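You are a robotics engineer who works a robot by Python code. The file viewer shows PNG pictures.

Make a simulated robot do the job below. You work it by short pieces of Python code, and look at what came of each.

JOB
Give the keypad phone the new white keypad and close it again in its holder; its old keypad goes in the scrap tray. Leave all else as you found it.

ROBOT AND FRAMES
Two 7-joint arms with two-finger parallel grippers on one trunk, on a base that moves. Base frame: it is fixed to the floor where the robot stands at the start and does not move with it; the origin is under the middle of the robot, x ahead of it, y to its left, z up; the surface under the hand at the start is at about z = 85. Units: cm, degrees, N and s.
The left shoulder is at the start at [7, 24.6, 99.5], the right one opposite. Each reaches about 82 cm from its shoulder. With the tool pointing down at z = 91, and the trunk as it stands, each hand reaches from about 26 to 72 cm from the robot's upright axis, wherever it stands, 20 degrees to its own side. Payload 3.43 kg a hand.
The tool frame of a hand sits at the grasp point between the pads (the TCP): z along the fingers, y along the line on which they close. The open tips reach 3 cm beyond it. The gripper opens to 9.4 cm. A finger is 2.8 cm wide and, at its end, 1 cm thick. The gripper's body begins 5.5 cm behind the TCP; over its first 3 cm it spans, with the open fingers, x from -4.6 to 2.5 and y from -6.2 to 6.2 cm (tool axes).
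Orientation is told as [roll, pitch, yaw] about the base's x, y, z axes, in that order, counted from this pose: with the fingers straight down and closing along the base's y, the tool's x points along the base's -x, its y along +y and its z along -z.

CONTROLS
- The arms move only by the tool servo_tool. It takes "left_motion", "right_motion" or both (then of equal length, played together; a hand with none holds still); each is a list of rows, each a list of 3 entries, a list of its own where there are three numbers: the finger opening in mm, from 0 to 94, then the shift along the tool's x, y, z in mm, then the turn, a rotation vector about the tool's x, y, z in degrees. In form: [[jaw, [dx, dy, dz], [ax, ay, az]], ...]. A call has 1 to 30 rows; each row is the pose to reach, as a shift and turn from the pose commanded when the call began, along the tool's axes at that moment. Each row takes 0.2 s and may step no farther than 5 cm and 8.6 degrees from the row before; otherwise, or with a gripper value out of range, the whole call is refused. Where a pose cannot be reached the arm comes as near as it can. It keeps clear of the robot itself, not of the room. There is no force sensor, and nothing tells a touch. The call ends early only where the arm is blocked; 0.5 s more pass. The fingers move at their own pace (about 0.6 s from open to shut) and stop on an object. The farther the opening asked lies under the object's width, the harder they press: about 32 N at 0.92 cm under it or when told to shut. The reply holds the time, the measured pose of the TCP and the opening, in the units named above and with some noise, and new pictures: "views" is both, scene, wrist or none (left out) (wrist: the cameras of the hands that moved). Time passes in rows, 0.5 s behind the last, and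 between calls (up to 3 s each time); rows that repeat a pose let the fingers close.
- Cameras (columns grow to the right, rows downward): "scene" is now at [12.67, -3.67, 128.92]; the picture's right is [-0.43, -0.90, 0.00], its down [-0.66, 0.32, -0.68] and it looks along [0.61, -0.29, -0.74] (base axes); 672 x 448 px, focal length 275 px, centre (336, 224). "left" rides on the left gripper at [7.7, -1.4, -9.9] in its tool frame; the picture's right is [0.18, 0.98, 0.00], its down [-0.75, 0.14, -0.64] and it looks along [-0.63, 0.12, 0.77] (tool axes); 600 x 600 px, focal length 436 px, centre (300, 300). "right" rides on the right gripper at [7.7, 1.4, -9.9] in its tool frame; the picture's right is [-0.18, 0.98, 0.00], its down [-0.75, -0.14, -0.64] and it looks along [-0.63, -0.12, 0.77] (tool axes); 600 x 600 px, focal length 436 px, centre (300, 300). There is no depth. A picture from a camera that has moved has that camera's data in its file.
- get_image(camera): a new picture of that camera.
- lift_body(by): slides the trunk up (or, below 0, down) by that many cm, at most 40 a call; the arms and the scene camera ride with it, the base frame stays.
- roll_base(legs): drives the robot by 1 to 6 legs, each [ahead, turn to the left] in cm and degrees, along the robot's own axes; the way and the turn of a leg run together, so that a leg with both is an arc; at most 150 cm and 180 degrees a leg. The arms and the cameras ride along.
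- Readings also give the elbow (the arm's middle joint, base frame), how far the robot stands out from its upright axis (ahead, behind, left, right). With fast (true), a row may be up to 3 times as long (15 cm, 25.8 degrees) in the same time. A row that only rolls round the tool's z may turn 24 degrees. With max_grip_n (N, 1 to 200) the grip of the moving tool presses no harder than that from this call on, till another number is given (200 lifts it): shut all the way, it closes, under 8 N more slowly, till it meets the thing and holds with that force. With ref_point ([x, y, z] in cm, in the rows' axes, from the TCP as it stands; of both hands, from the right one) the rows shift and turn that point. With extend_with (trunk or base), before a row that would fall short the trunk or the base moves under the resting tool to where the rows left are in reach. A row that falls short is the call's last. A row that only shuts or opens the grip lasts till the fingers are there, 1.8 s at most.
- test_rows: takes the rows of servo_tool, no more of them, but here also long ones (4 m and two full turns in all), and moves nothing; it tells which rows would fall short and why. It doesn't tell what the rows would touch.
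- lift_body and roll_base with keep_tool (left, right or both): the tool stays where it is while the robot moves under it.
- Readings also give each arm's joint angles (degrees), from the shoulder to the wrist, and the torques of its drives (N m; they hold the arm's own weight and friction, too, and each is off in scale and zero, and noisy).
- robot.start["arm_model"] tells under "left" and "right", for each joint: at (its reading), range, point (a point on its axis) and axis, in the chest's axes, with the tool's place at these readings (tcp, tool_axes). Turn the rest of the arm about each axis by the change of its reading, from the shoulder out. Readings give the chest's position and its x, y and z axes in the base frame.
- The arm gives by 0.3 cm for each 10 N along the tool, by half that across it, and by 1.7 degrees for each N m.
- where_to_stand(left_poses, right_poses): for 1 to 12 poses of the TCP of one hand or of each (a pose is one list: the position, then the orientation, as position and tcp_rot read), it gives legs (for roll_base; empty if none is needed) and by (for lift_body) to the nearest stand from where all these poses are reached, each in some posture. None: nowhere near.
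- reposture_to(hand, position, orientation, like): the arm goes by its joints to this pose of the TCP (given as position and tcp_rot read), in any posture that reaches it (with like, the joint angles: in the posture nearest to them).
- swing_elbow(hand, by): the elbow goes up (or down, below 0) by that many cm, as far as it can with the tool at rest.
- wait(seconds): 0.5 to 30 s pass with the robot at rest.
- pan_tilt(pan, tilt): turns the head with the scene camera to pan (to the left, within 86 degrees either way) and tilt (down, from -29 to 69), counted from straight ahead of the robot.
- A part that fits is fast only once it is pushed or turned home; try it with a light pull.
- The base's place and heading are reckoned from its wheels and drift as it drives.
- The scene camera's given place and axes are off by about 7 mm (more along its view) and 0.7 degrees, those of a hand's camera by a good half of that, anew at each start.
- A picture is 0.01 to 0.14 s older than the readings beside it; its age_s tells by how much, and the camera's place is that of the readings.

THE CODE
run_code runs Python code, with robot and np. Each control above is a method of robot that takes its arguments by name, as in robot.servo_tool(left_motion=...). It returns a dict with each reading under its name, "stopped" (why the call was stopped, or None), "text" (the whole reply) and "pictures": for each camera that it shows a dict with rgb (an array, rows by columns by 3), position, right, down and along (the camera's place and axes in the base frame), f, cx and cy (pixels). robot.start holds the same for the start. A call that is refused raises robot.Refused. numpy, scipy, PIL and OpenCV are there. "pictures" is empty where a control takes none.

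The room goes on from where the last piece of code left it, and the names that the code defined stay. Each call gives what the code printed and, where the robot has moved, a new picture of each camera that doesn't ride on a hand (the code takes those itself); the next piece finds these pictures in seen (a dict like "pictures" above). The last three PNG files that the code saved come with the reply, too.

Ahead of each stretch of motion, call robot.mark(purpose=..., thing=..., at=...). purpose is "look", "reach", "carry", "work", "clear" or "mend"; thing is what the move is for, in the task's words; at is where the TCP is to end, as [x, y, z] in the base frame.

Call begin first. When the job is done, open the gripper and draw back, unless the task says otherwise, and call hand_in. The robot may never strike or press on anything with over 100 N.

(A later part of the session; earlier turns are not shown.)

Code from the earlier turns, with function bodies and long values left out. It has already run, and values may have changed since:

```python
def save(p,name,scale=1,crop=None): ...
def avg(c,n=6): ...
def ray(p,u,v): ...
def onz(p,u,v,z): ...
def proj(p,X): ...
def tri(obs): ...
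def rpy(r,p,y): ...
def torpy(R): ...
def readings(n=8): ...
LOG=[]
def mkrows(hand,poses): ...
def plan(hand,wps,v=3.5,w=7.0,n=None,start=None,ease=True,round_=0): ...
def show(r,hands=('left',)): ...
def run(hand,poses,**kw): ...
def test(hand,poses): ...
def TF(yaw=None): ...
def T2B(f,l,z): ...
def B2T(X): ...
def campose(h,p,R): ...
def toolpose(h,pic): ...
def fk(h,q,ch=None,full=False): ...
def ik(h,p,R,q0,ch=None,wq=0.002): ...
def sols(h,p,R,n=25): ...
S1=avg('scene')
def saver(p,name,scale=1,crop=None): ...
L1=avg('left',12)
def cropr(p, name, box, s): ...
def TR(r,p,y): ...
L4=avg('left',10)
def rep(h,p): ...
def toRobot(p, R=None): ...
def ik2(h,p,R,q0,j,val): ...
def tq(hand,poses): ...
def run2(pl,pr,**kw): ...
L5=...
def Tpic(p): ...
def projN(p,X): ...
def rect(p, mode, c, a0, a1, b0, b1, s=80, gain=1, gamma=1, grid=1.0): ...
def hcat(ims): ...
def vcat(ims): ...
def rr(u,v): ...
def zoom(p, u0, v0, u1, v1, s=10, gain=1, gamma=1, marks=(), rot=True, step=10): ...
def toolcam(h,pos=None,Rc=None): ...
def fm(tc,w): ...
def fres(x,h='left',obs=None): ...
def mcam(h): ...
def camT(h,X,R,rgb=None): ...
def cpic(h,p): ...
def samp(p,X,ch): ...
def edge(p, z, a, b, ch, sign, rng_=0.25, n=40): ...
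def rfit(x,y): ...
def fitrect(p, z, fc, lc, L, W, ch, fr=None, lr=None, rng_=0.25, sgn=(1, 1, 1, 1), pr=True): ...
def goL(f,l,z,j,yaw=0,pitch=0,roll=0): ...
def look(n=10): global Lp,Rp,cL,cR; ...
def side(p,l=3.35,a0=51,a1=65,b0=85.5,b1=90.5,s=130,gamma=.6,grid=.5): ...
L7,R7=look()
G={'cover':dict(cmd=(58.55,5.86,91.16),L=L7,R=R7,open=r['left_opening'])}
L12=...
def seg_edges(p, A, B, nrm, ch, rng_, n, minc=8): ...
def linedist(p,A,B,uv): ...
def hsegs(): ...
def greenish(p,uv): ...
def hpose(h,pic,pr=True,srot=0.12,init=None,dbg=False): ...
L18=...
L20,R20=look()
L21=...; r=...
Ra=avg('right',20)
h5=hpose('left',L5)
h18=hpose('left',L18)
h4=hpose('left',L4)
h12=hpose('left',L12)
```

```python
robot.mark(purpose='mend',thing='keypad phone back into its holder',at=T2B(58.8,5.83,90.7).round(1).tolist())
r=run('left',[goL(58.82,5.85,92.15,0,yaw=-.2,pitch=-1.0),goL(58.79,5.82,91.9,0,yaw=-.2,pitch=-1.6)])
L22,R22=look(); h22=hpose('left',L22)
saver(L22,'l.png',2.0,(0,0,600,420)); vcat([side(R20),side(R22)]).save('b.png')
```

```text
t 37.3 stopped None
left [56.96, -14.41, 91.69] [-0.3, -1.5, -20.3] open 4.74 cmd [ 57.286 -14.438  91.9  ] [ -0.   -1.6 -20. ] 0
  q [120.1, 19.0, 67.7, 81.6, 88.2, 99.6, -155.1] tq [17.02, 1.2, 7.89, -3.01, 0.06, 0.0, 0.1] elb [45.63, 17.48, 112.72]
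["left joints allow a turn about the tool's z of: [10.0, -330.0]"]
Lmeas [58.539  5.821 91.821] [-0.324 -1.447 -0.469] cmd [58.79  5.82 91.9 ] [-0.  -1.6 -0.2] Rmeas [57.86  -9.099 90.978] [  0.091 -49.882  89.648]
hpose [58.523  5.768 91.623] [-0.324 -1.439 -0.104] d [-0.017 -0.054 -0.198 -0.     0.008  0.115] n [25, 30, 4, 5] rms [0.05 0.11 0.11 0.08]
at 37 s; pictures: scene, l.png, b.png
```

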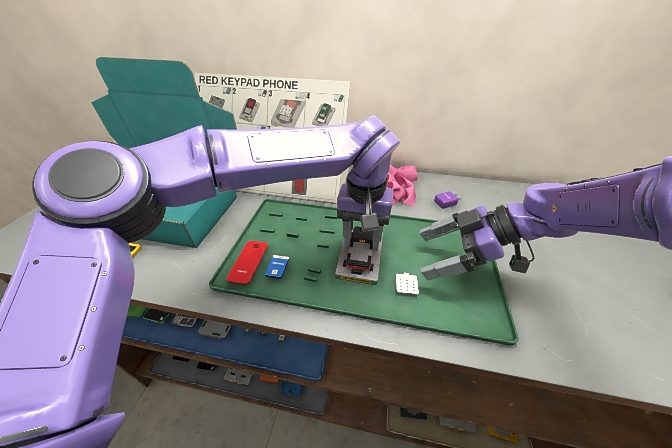

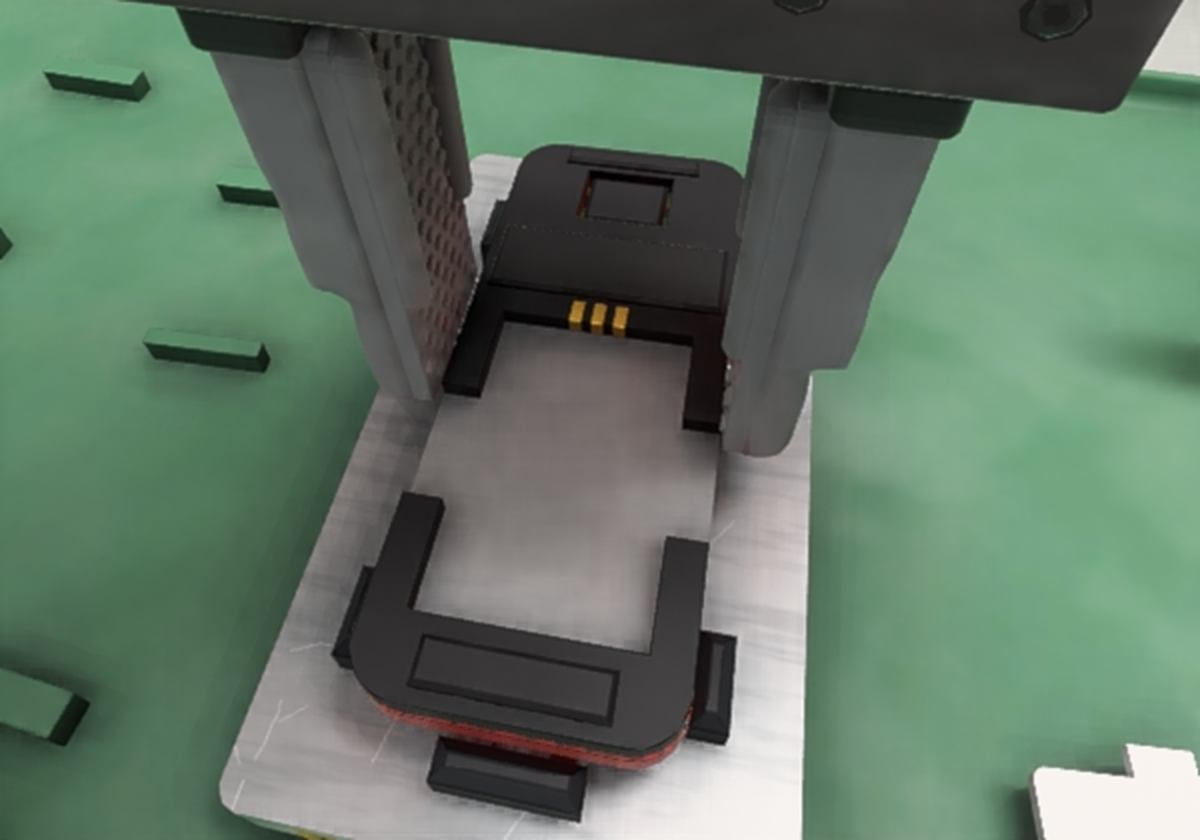

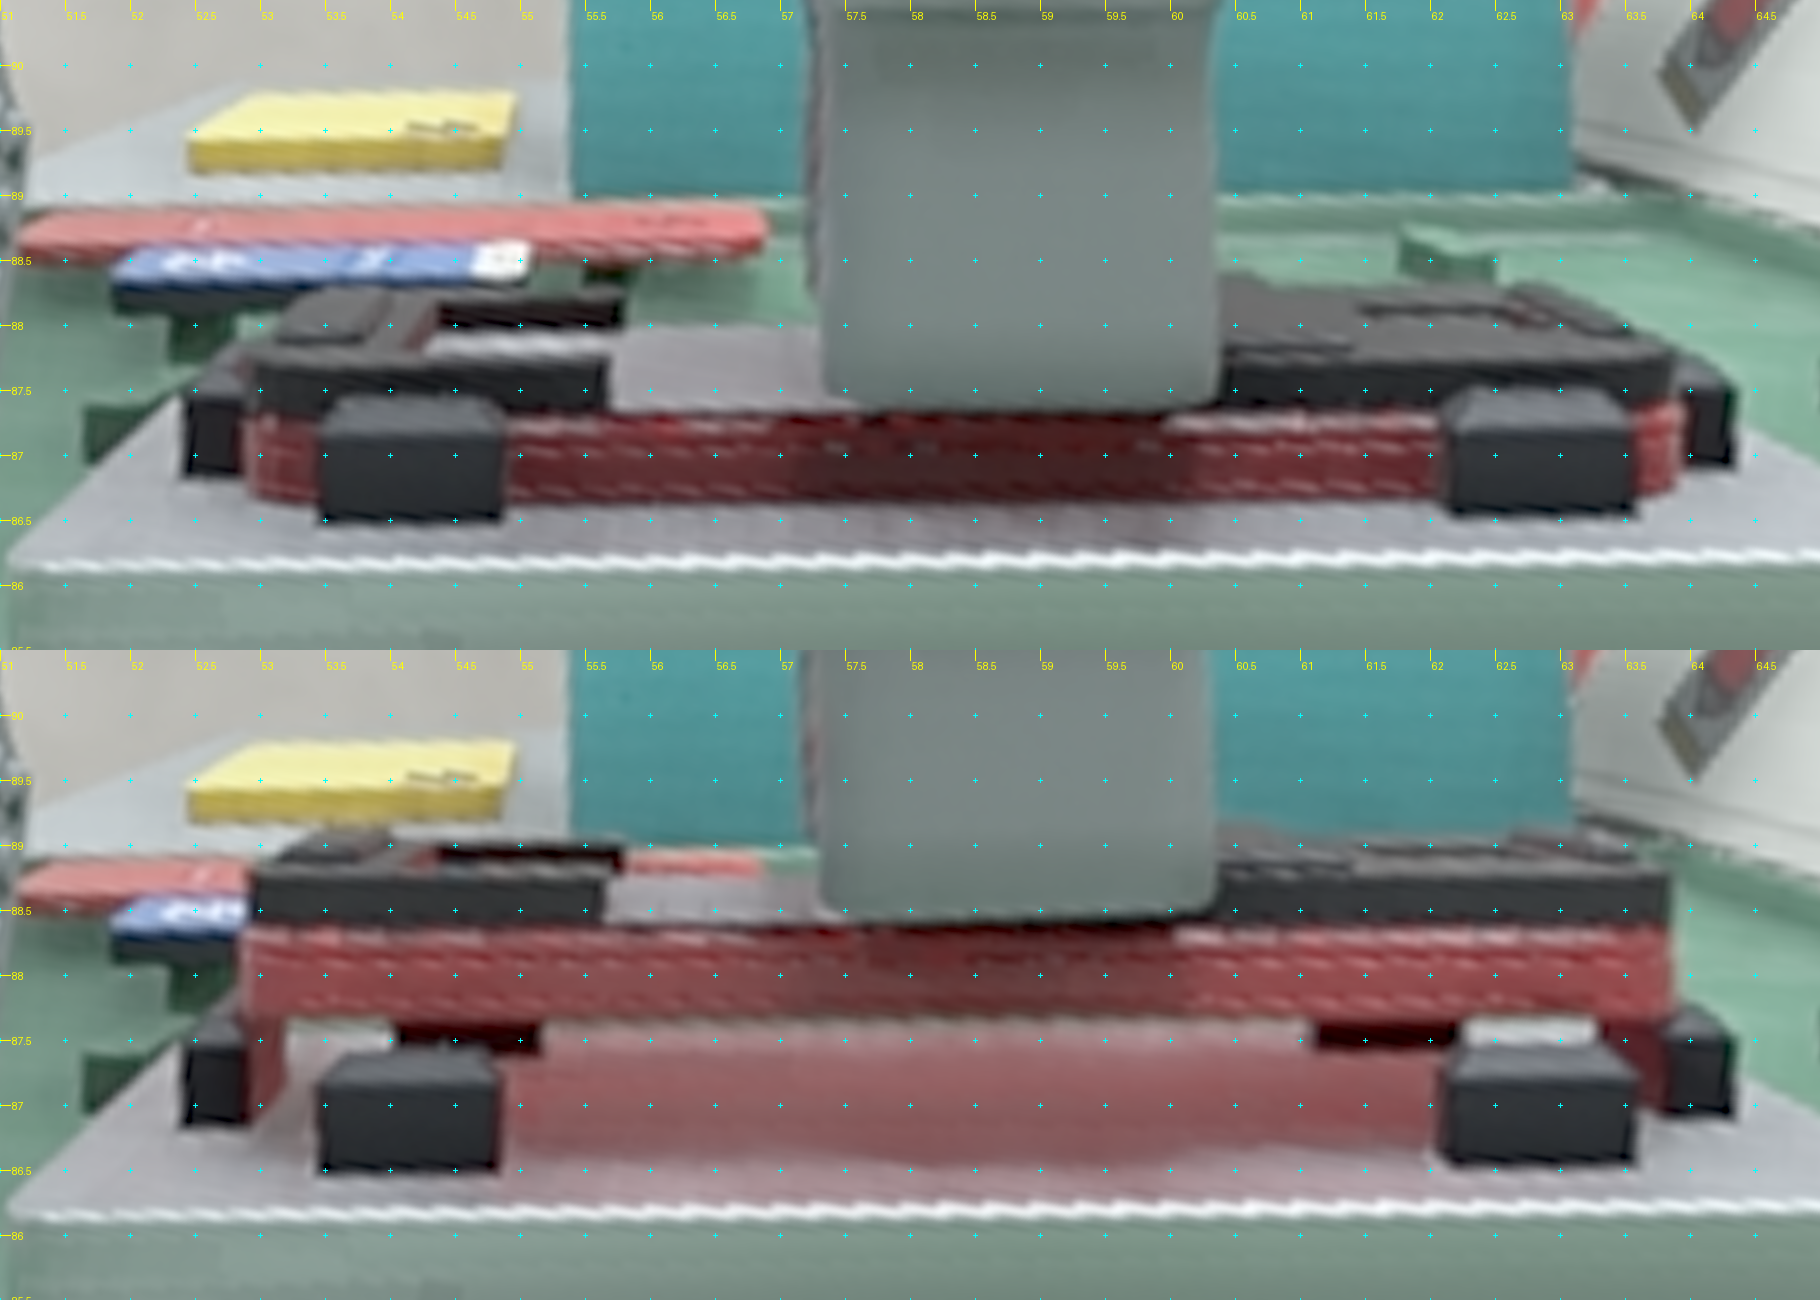

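```python
def jac(h,q):
    P_,RR,pts_,axs=fk(h,q,full=True)
    return np.array([np.cross(a,(P_-p)/100) for a,p in zip(axs,pts_)]).T
def force(r,ref,h='left'):
    J=jac(h,r[h+'_joint angles']); dt=np.array(r[h+'_joint torques'])-np.mean([x[h+'_joint torques'] for x in ref],0)
    F=np.linalg.lstsq(J.T[:4],dt[:4],rcond=None)[0]; print('force by the arm (f,l,z)',F.round(1)); return F
REF=LOG[-4:]
r=run('left',[goL(58.8,5.82,z,0,yaw=-.2,pitch=-1.5) for z in (91.6,91.25,90.95,90.7,90.47)])
force(r,REF)
L23,R23=look(); h23=hpose('left',L23)
saver(L23,'l.png',2.0,(0,0,600,420)); vcat([side(R20),side(R23)]).save('b.png')
```

```text
t 38.5 stopped None
left [57.15, -14.44, 90.58] [-0.1, -1.7, -20.2] open 4.74 cmd [ 57.295 -14.442  90.47 ] [ -0.   -1.5 -20. ] 0
  q [119.1, 18.9, 67.4, 82.0, 87.7, 98.3, -154.2] tq [13.26, 0.76, 5.68, -1.13, 0.42, 0.22, 0.14] elb [46.06, 17.23, 112.16]
["left joints allow a turn about the tool's z of: [10.0, -330.0]"]
force by the arm (f,l,z) [-1.6 -0.3 -8.1]
Lmeas [58.539  5.894 90.735] [-0.22  -1.611 -0.383] cmd [58.8   5.82 90.47] [ 0.  -1.5 -0.2] Rmeas [57.908 -9.145 91.032] [ -0.12  -49.93   89.818]
hpose [58.565  5.725 90.536] [-0.111 -1.529 -0.067] d [ 0.026 -0.17  -0.199  0.109  0.082  0.069] n [25, 27, 6, 23] rms [0.07 0.11 0.12 0.13]
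at 39 s; pictures: scene, l.png, b.png
```

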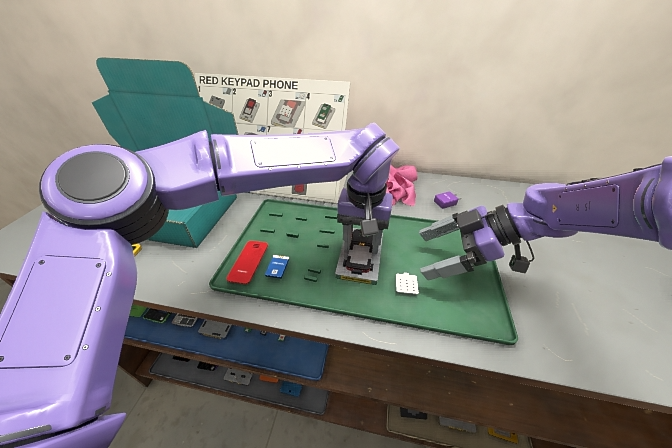

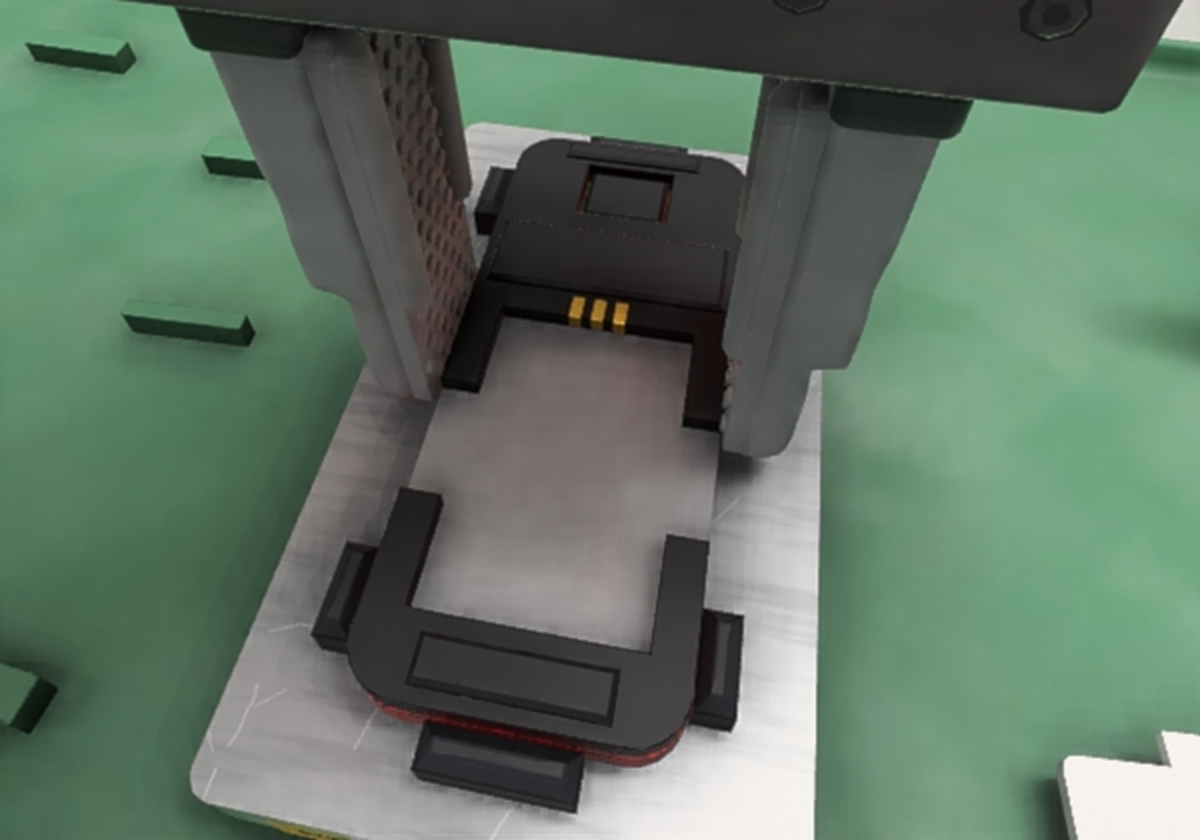

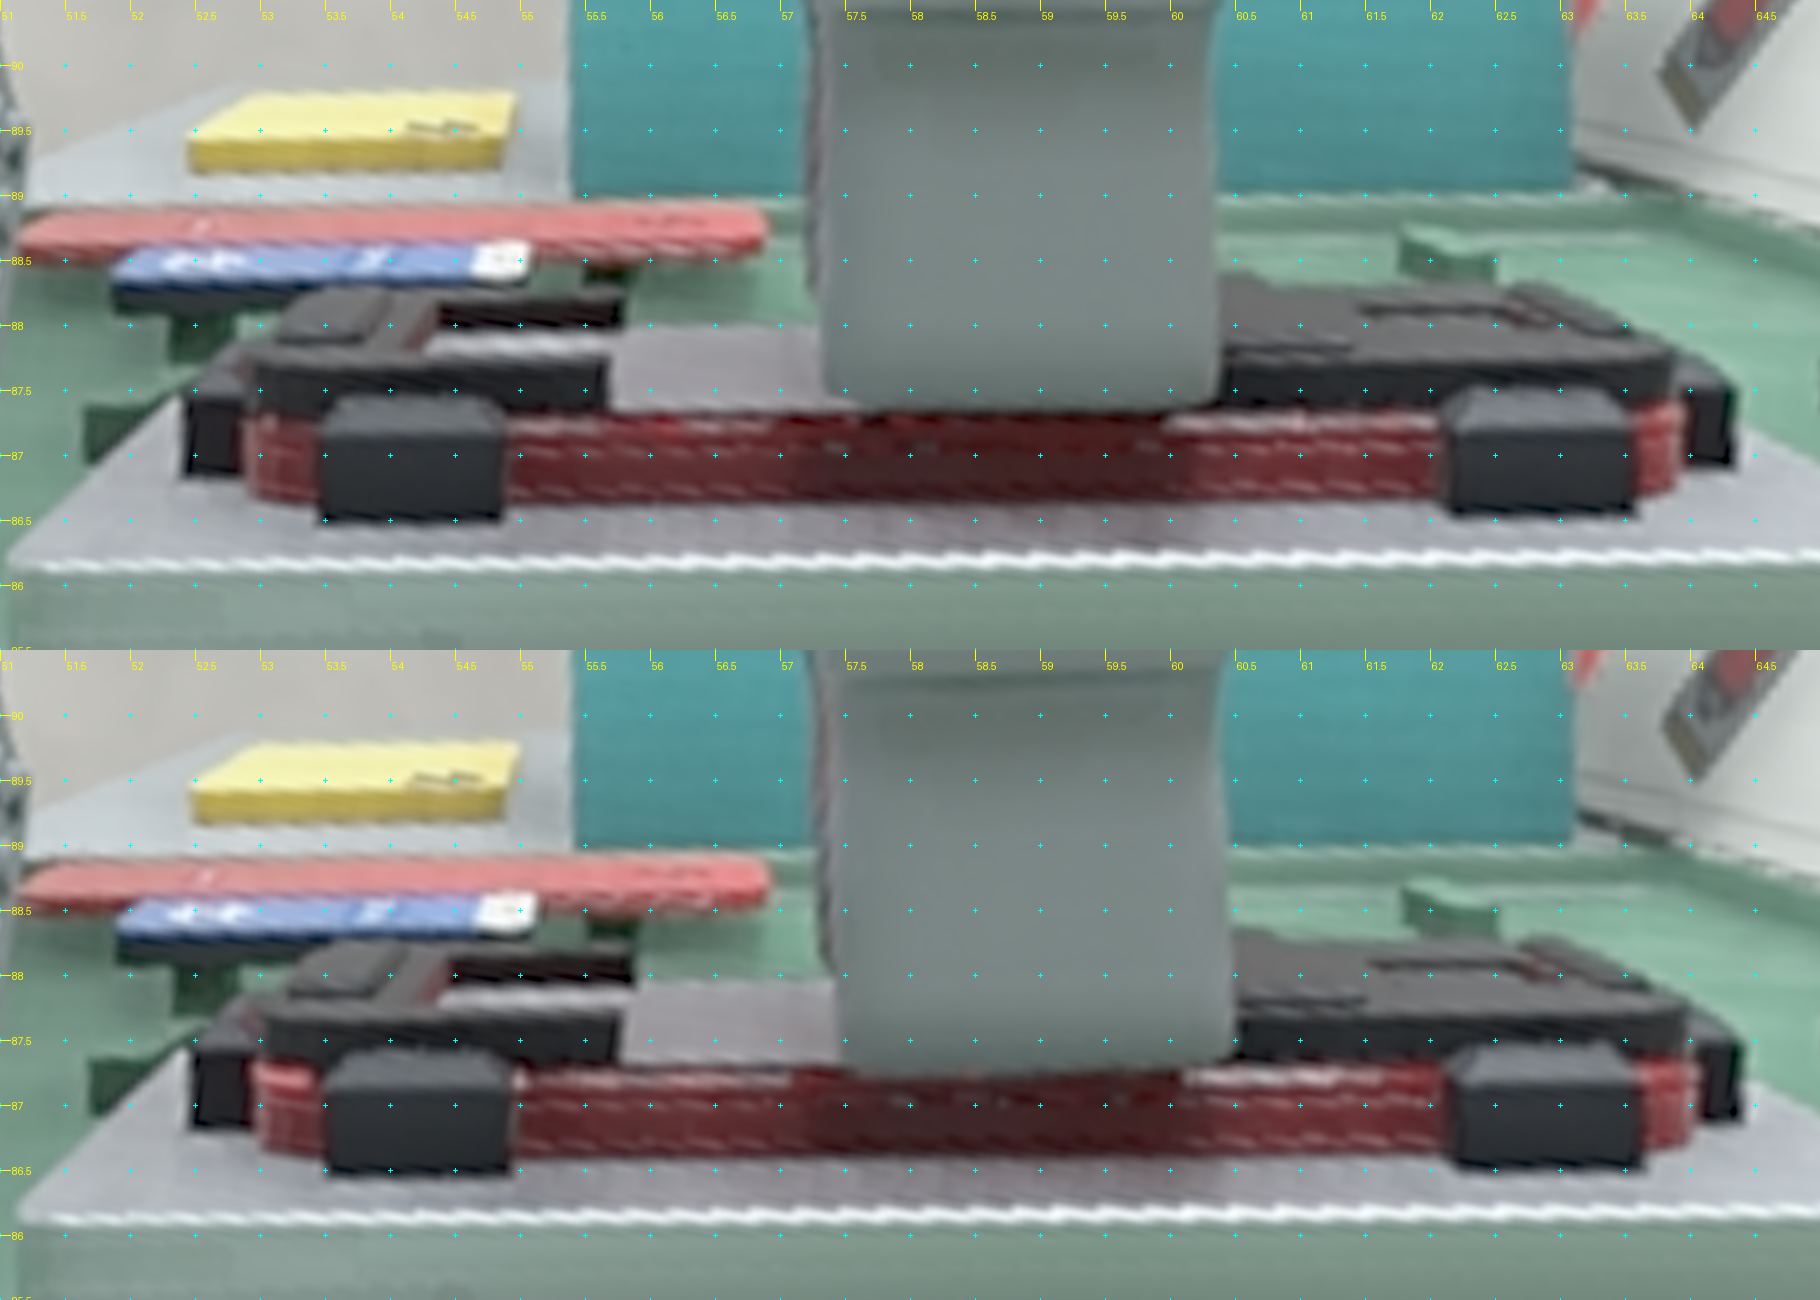

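```python
r=run('left',[goL(58.8,5.82,z,0,yaw=-.2,pitch=-1.5) for z in (90.3,90.12)])
force(r,REF)
L24,R24=look(); h24=hpose('left',L24)
robot.mark(purpose='work',thing='middle frame, light pull to try the holder',at=T2B(58.8,5.8,91.1).round(1).tolist())
r=run('left',[goL(58.8,5.8,z,0,yaw=-.2,pitch=-1.5) for z in (90.5,90.85,91.05)])
force(r,REF)
L25,R25=look(); h25=hpose('left',L25)
vcat([side(R24),side(R25)]).save('b.png')
```

```text
t 39.2 stopped None
left [57.15, -14.44, 90.56] [-0.1, -1.8, -20.2] open 4.74 cmd [ 57.295 -14.442  90.12 ] [ -0.   -1.5 -20. ] 0
  q [118.9, 18.9, 67.4, 81.9, 87.7, 98.2, -154.2] tq [10.25, -0.45, 3.35, -1.01, 0.27, -0.08, 0.08] elb [46.06, 17.23, 112.16]
["left joints allow a turn about the tool's z of: [10.0, -330.0]"]
force by the arm (f,l,z) [  3.4  -3.1 -16.1]
Lmeas [58.525  5.902 90.704] [-0.259 -1.679 -0.367] cmd [58.8   5.82 90.12] [ 0.  -1.5 -0.2] Rmeas [57.861 -8.981 91.047] [ -0.002 -49.915  89.62 ]
hpose [58.558  5.725 90.51 ] [-0.157 -1.577 -0.056] d [ 0.034 -0.177 -0.194  0.102  0.102  0.064] n [25, 27, 7, 23] rms [0.08 0.11 0.18 0.12]
t 40.0 stopped None
left [57.16, -14.44, 90.58] [-0.1, -1.4, -20.2] open 4.74 cmd [ 57.288 -14.461  91.05 ] [ -0.   -1.5 -20. ] 0
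  q [119.1, 19.1, 67.5, 82.2, 87.8, 98.3, -154.1] tq [17.19, 1.73, 7.87, -2.86, 0.2, 0.09, 0.02] elb [46.08, 17.52, 112.14]
["left joints allow a turn about the tool's z of: [10.0, -330.0]"]
force by the arm (f,l,z) [-0.4  0.1 -0.1]
Lmeas [58.538  5.904 90.724] [-0.356 -1.554 -0.392] cmd [58.8   5.8  91.05] [ 0.  -1.5 -0.2] Rmeas [57.948 -9.132 90.974] [ -0.092 -49.899  89.785]
hpose [58.564  5.727 90.524] [-0.238 -1.476 -0.076] d [ 0.026 -0.177 -0.2    0.118  0.077  0.069] n [25, 27, 6, 23] rms [0.09 0.1  0.18 0.13]
at 40 s; pictures: scene, b.png
```

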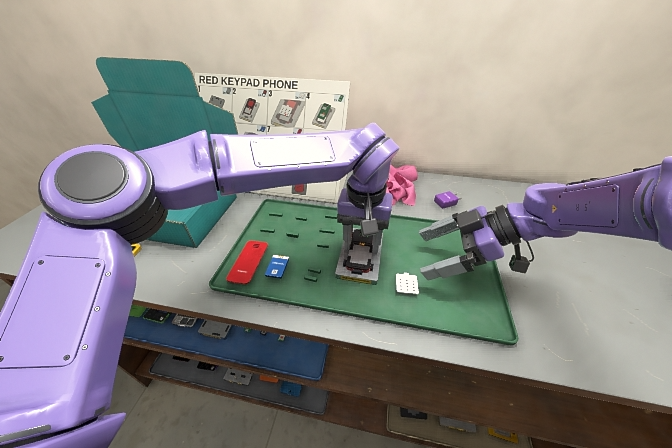

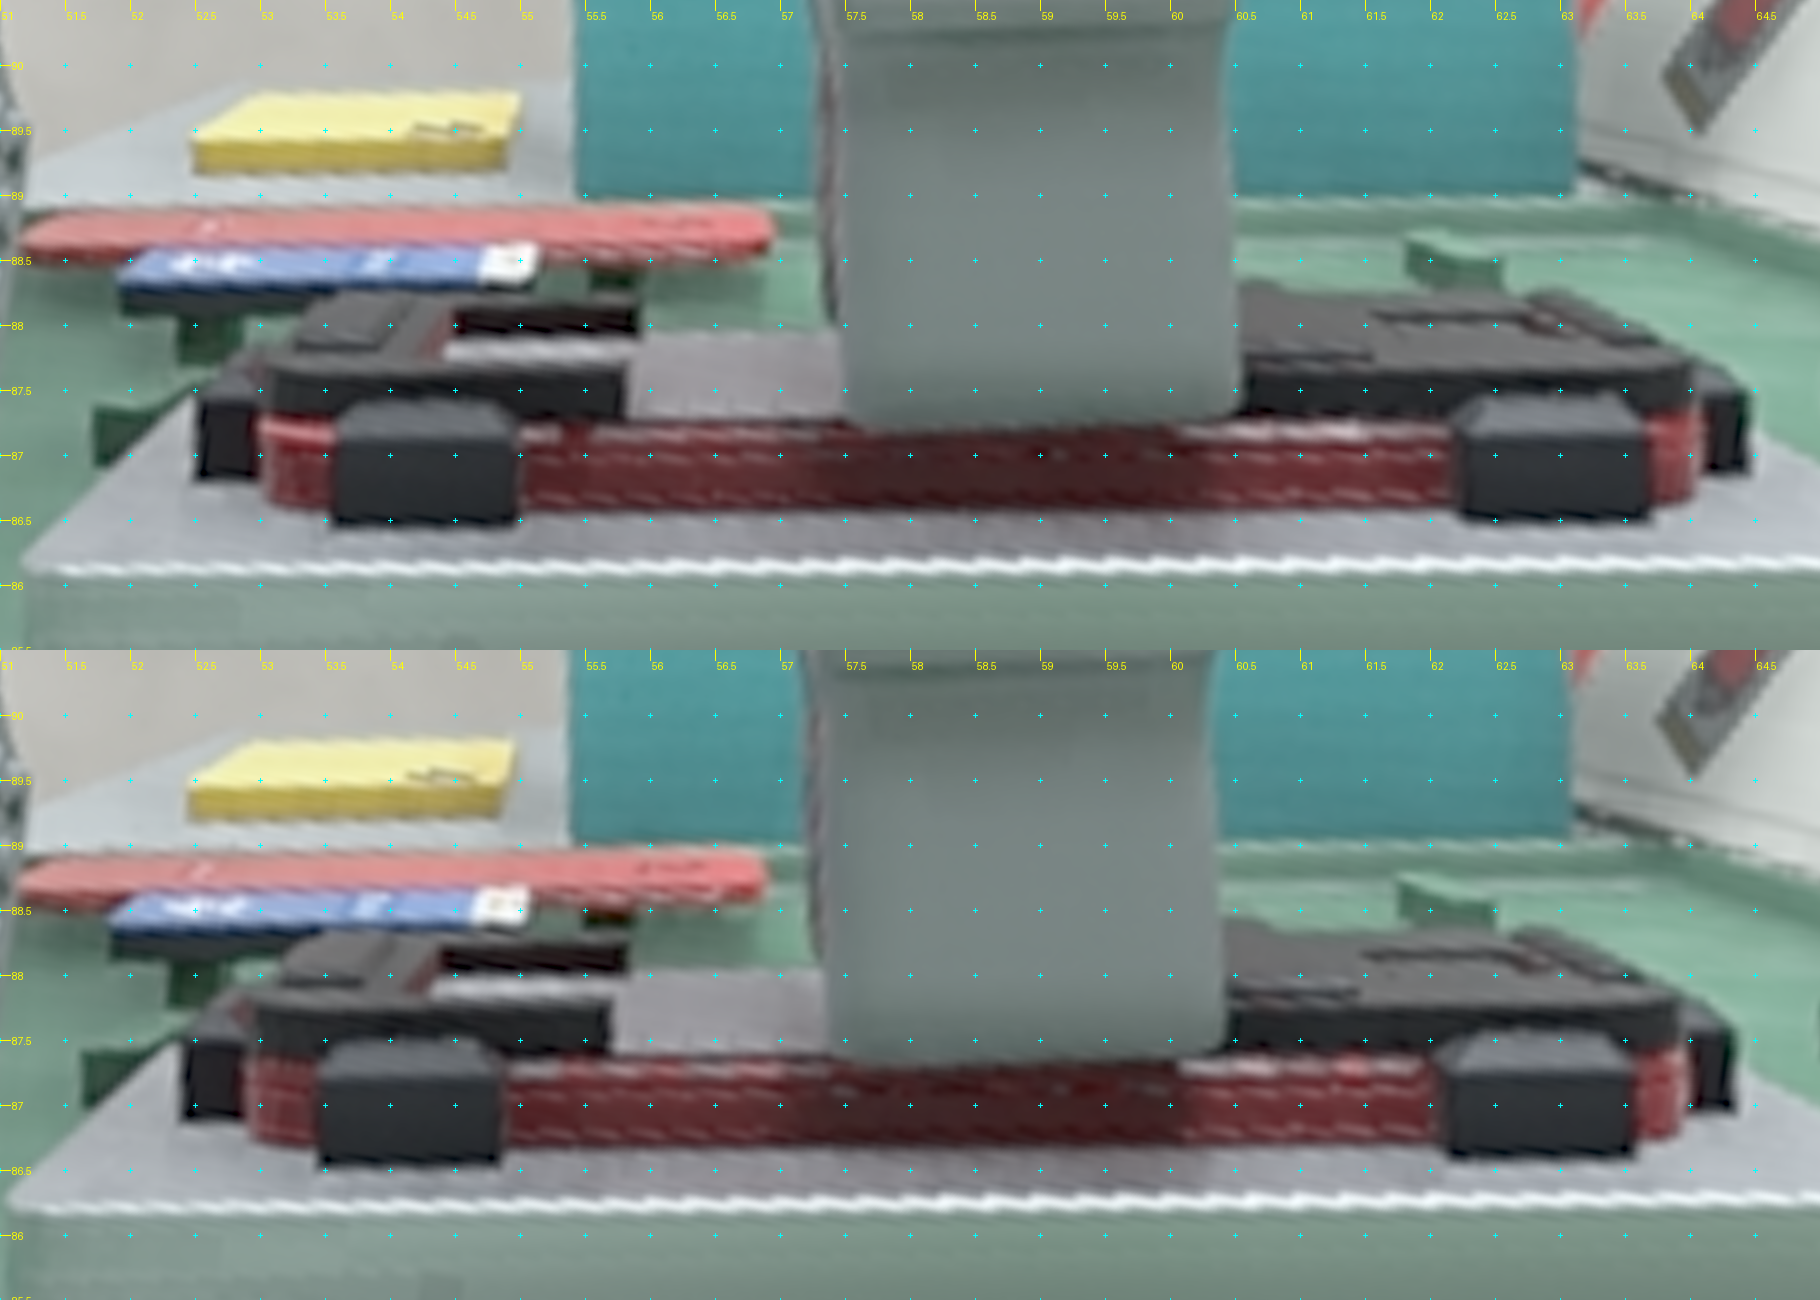

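```python
r=run('left',[goL(58.8,5.8,91.25,0,yaw=-.2,pitch=-1.5)])
force(r,REF)
L26,R26=look(); h26=hpose('left',L26)
vcat([side(R25),side(R26)]).save('b.png')
```

```text
t 40.5 stopped None
left [56.99, -14.41, 90.8] [-0.2, -1.4, -20.2] open 4.74 cmd [ 57.288 -14.461  91.25 ] [ -0.   -1.5 -20. ] 0
  q [119.4, 19.1, 67.6, 82.2, 87.9, 98.6, -154.3] tq [18.09, 1.76, 8.06, -2.59, 0.18, 0.09, 0.11] elb [45.91, 17.62, 112.07]
["left joints allow a turn about the tool's z of: [10.0, -330.0]"]
force by the arm (f,l,z) [-2.8  1.2  1.9]
Lmeas [58.551  5.895 90.945] [-0.404 -1.497 -0.38 ] cmd [58.8   5.8  91.25] [ 0.  -1.5 -0.2] Rmeas [57.968 -9.124 91.005] [ -0.105 -49.903  89.79 ]
hpose [58.517  5.732 90.797] [-0.372 -1.445 -0.083] d [-0.034 -0.163 -0.148  0.033  0.052  0.049] n [25, 28, 7, 10] rms [0.06 0.11 0.17 0.15]
at 41 s; pictures: scene, b.png
```

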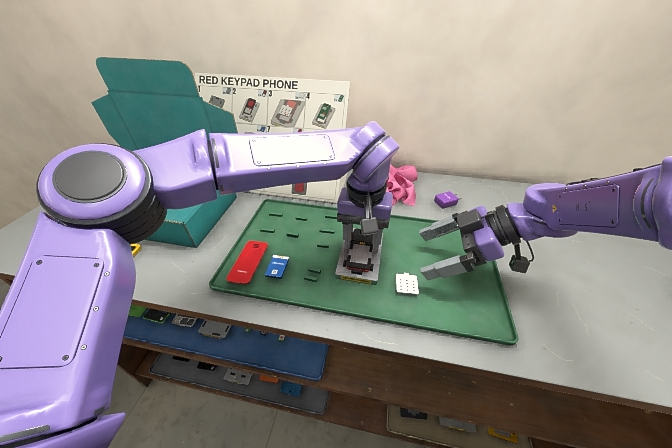

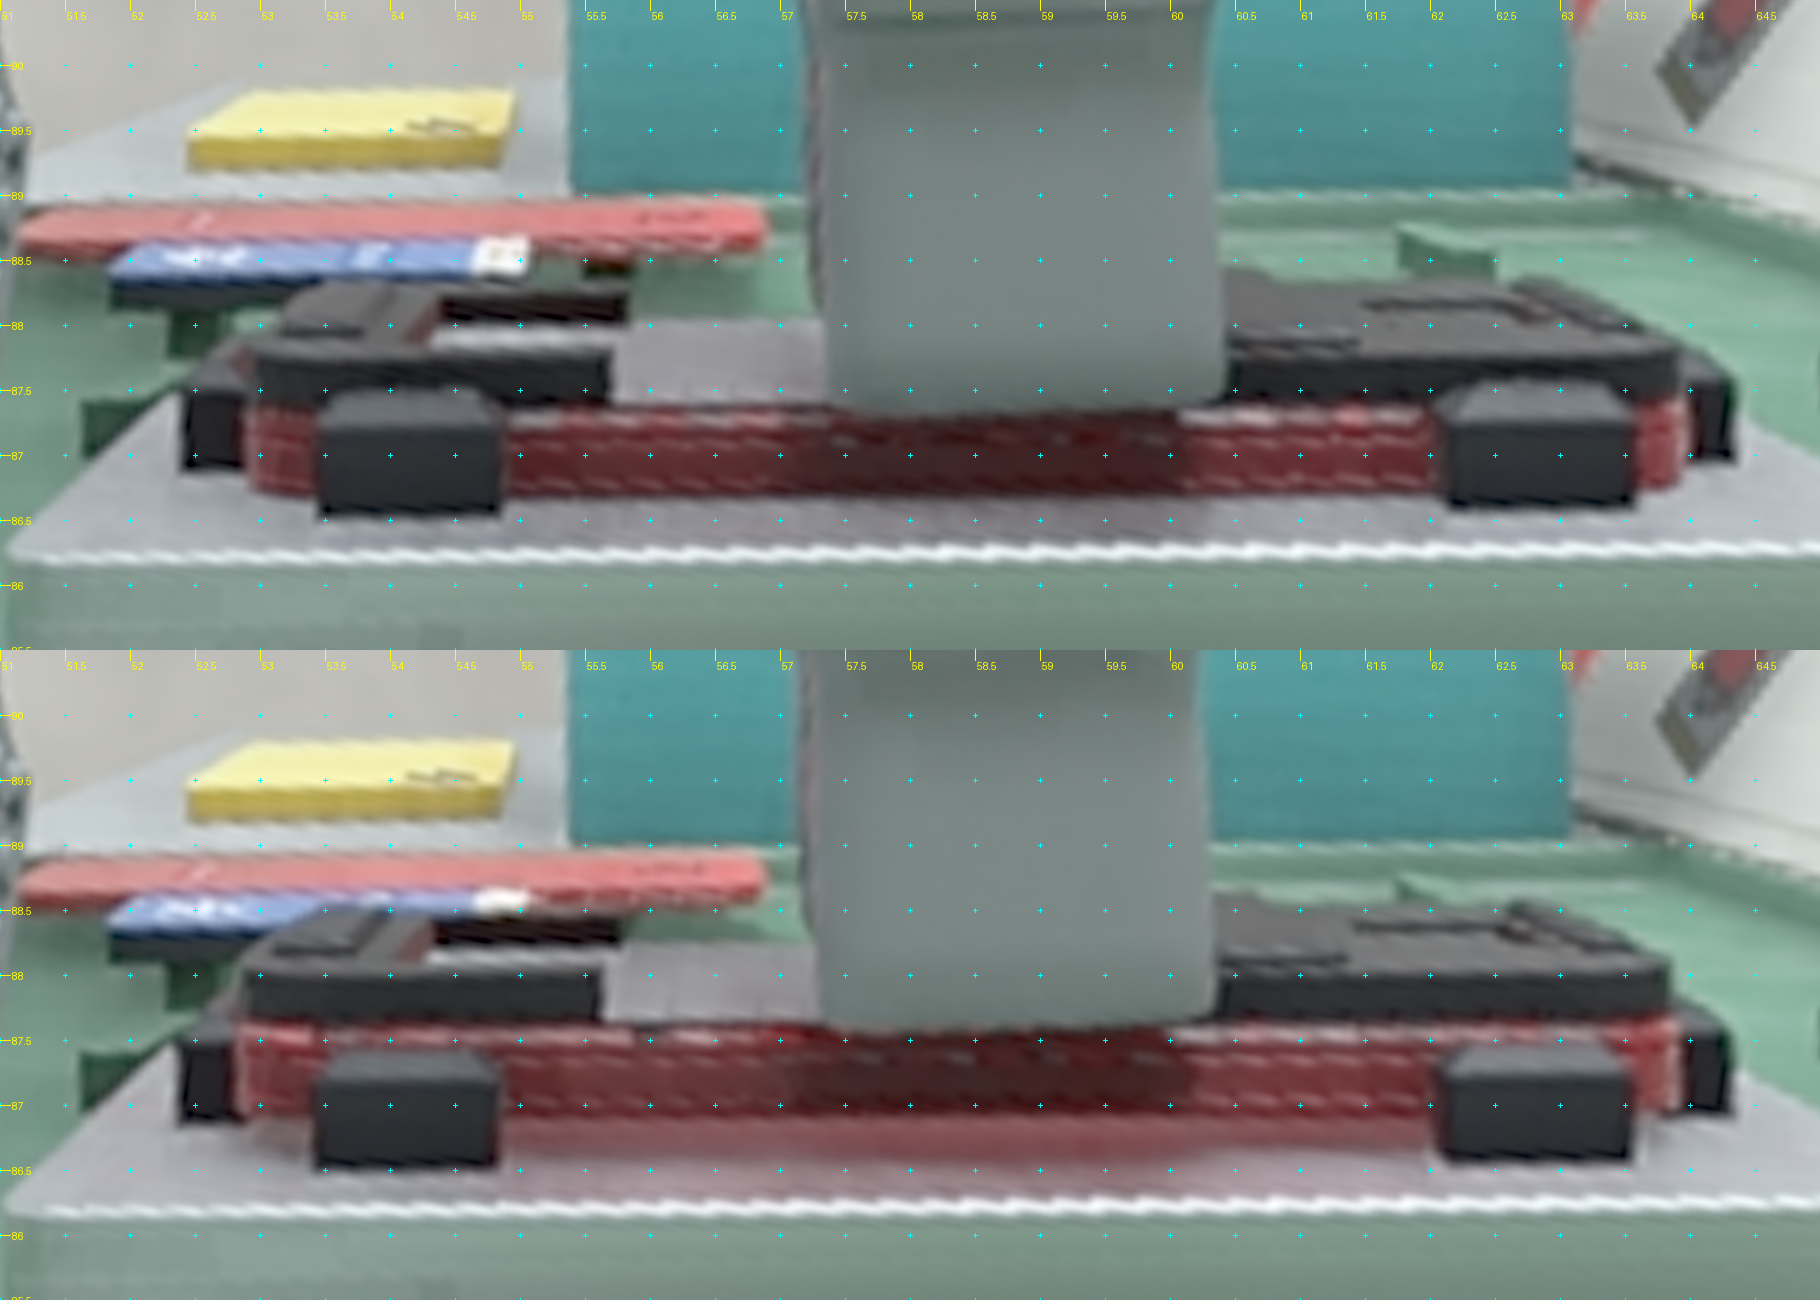

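```python
robot.mark(purpose='mend',thing='middle frame, gripped anew above the shell',at=T2B(58.87,5.82,91.15).round(1).tolist())
r=run('left',[goL(58.8,5.8,90.95,0,yaw=-.2,pitch=-1.5),goL(58.8,5.8,90.75,0,yaw=-.2,pitch=-1.5),goL(58.8,5.8,90.75,0,yaw=-.2,pitch=-1.5),goL(58.8,5.8,90.75,55,yaw=-.2,pitch=-1.5),goL(58.87,5.8,91.15,55,yaw=-.15,pitch=0,roll=.15)])
L27,R27=look(); h27=hpose('left',L27)
vcat([side(R27)]).save('b.png'); saver(L27,'l.png',2.0,(0,0,600,420))
fitrect(h27,87.68,58.33,5.8,11.1,4.74,[-1,-1,-1],fr=(58,60.5),rng_=0.2); fitrect(h27,87.68,58.33,5.8,11.1,4.74,[-1,-1,-1],fr=(54.95,55.4),rng_=0.2)
```

```text
t 42.1 stopped None
left [57.11, -14.58, 90.92] [0.0, -0.2, -20.3] open 5.53 cmd [ 57.354 -14.484  91.15 ] [  0.15   0.   -19.95] 55
  q [119.1, 18.3, 67.3, 80.4, 88.6, 100.1, -156.0] tq [17.3, 1.03, 7.19, -3.27, 0.21, 0.19, 0.06] elb [45.75, 17.4, 112.2]
["left joints allow a turn about the tool's z of: [10.0, -330.0]"]
Lmeas [58.698  5.775 90.914] [-0.07  -0.042 -0.336] cmd [58.87  5.8  91.15] [ 0.15  0.   -0.15] Rmeas [57.967 -9.146 90.978] [ -0.094 -49.913  89.777]
hpose [58.647  5.723 90.766] [ 0.038 -0.019 -0.022] d [-0.051 -0.052 -0.148  0.108  0.023  0.064] n [28, 22, 6, 27] rms [0.13 0.1  0.08 0.1 ]
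{'f': 58.42, 'l': 5.727, 'L': 10.99, 'W': 4.791, 'yawL': -0.404, 'yawR': 0.175, 'yawN': -0.083, 'yawF': -0.386, 'near': 52.925, 'far': 63.915} sd [0.004 0.004 0.002 0.045]
{'f': 58.42, 'l': 5.717, 'L': 10.99, 'W': 4.748, 'yawL': -0.668, 'yawR': -0.029, 'yawN': -0.083, 'yawF': -0.386, 'near': 52.925, 'far': 63.915} sd [0.004 0.002 0.002 0.045]
at 42 s; pictures: scene, b.png, l.png
```

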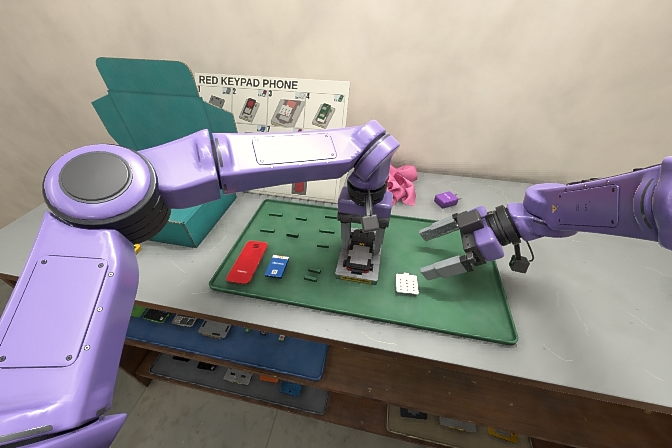

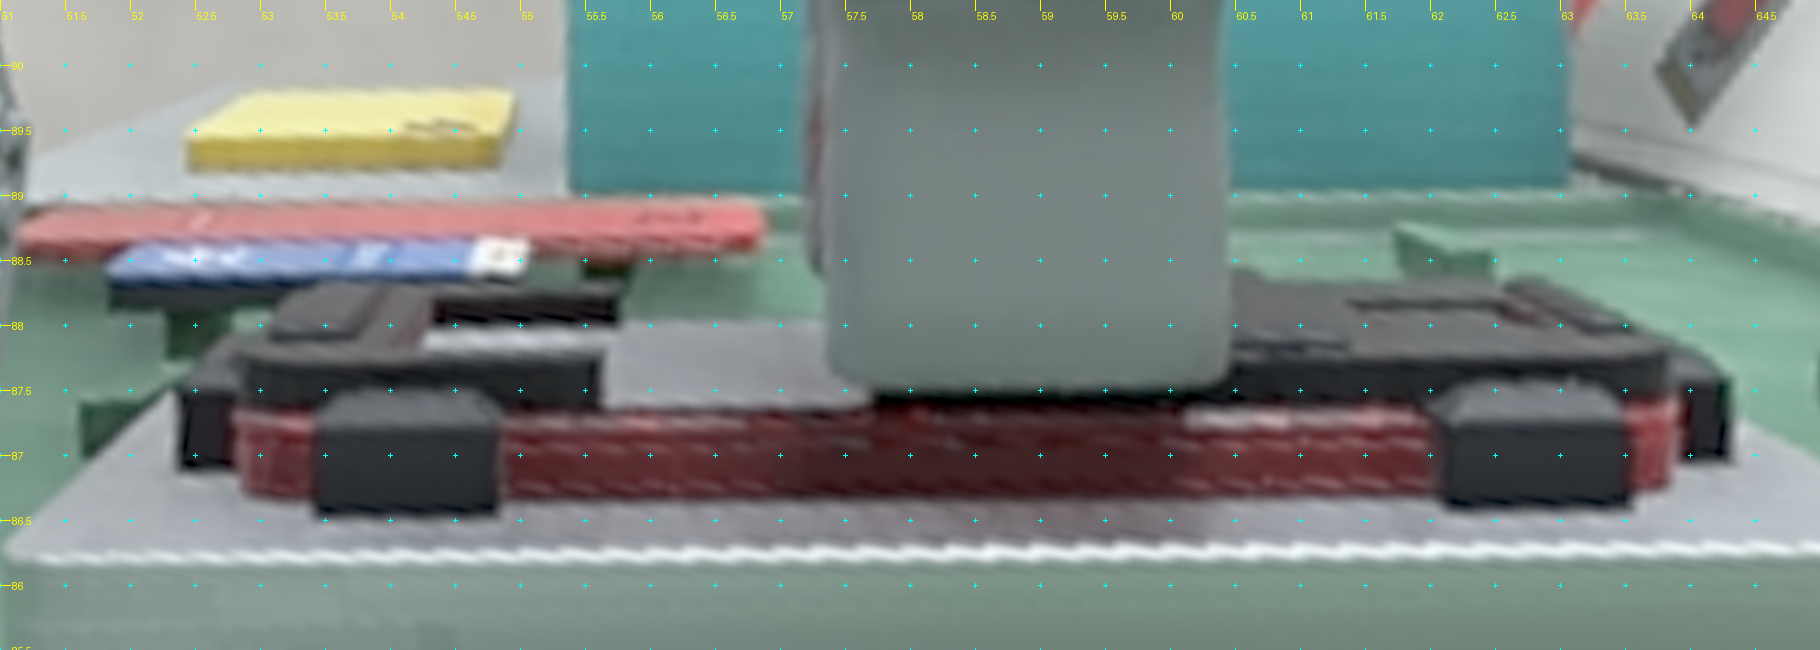

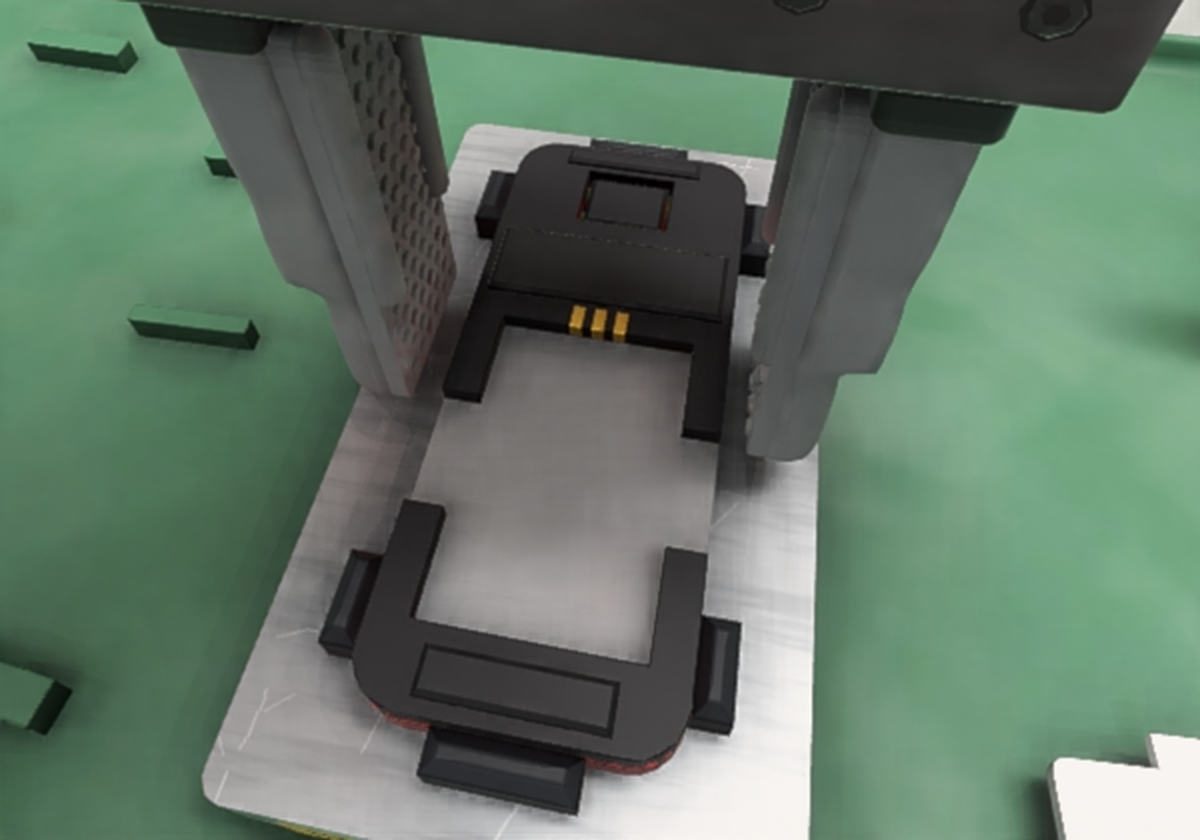

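```python
r=run('left',[goL(58.87,5.8,91.15,0,yaw=-.15,roll=.15)],max_grip_n=16)
force(r,REF)
L28,R28=look(); h28=hpose('left',L28)
vcat([side(R28)]).save('b.png'); saver(L28,'l.png',2.0,(0,0,600,420))
```

```text
t 43.1 stopped None
left [57.21, -14.49, 90.9] [0.1, -0.1, -20.3] open 4.28 cmd [ 57.354 -14.484  91.15 ] [  0.15   0.   -19.95] 0
  q [119.1, 18.2, 67.2, 80.2, 88.6, 100.2, -156.2] tq [17.1, 1.06, 7.51, -3.13, 0.14, 0.06, 0.08] elb [45.91, 17.05, 112.31]
["left joints allow a turn about the tool's z of: [10.0, -330.0]"]
force by the arm (f,l,z) [ 1.8 -1.7 -1.3]
Lmeas [58.555  5.812 91.001] [ 0.002 -0.009 -0.34 ] cmd [58.87  5.8  91.15] [ 0.15  0.   -0.15] Rmeas [57.949 -9.131 90.985] [ -0.105 -49.903  89.79 ]
hpose [58.647  5.758 90.833] [ 0.035  0.062 -0.06 ] d [ 0.092 -0.053 -0.169  0.033  0.07   0.031] n [27, 28, 5, 21] rms [0.12 0.11 0.17 0.09]
at 43 s; pictures: scene, b.png, l.png
```

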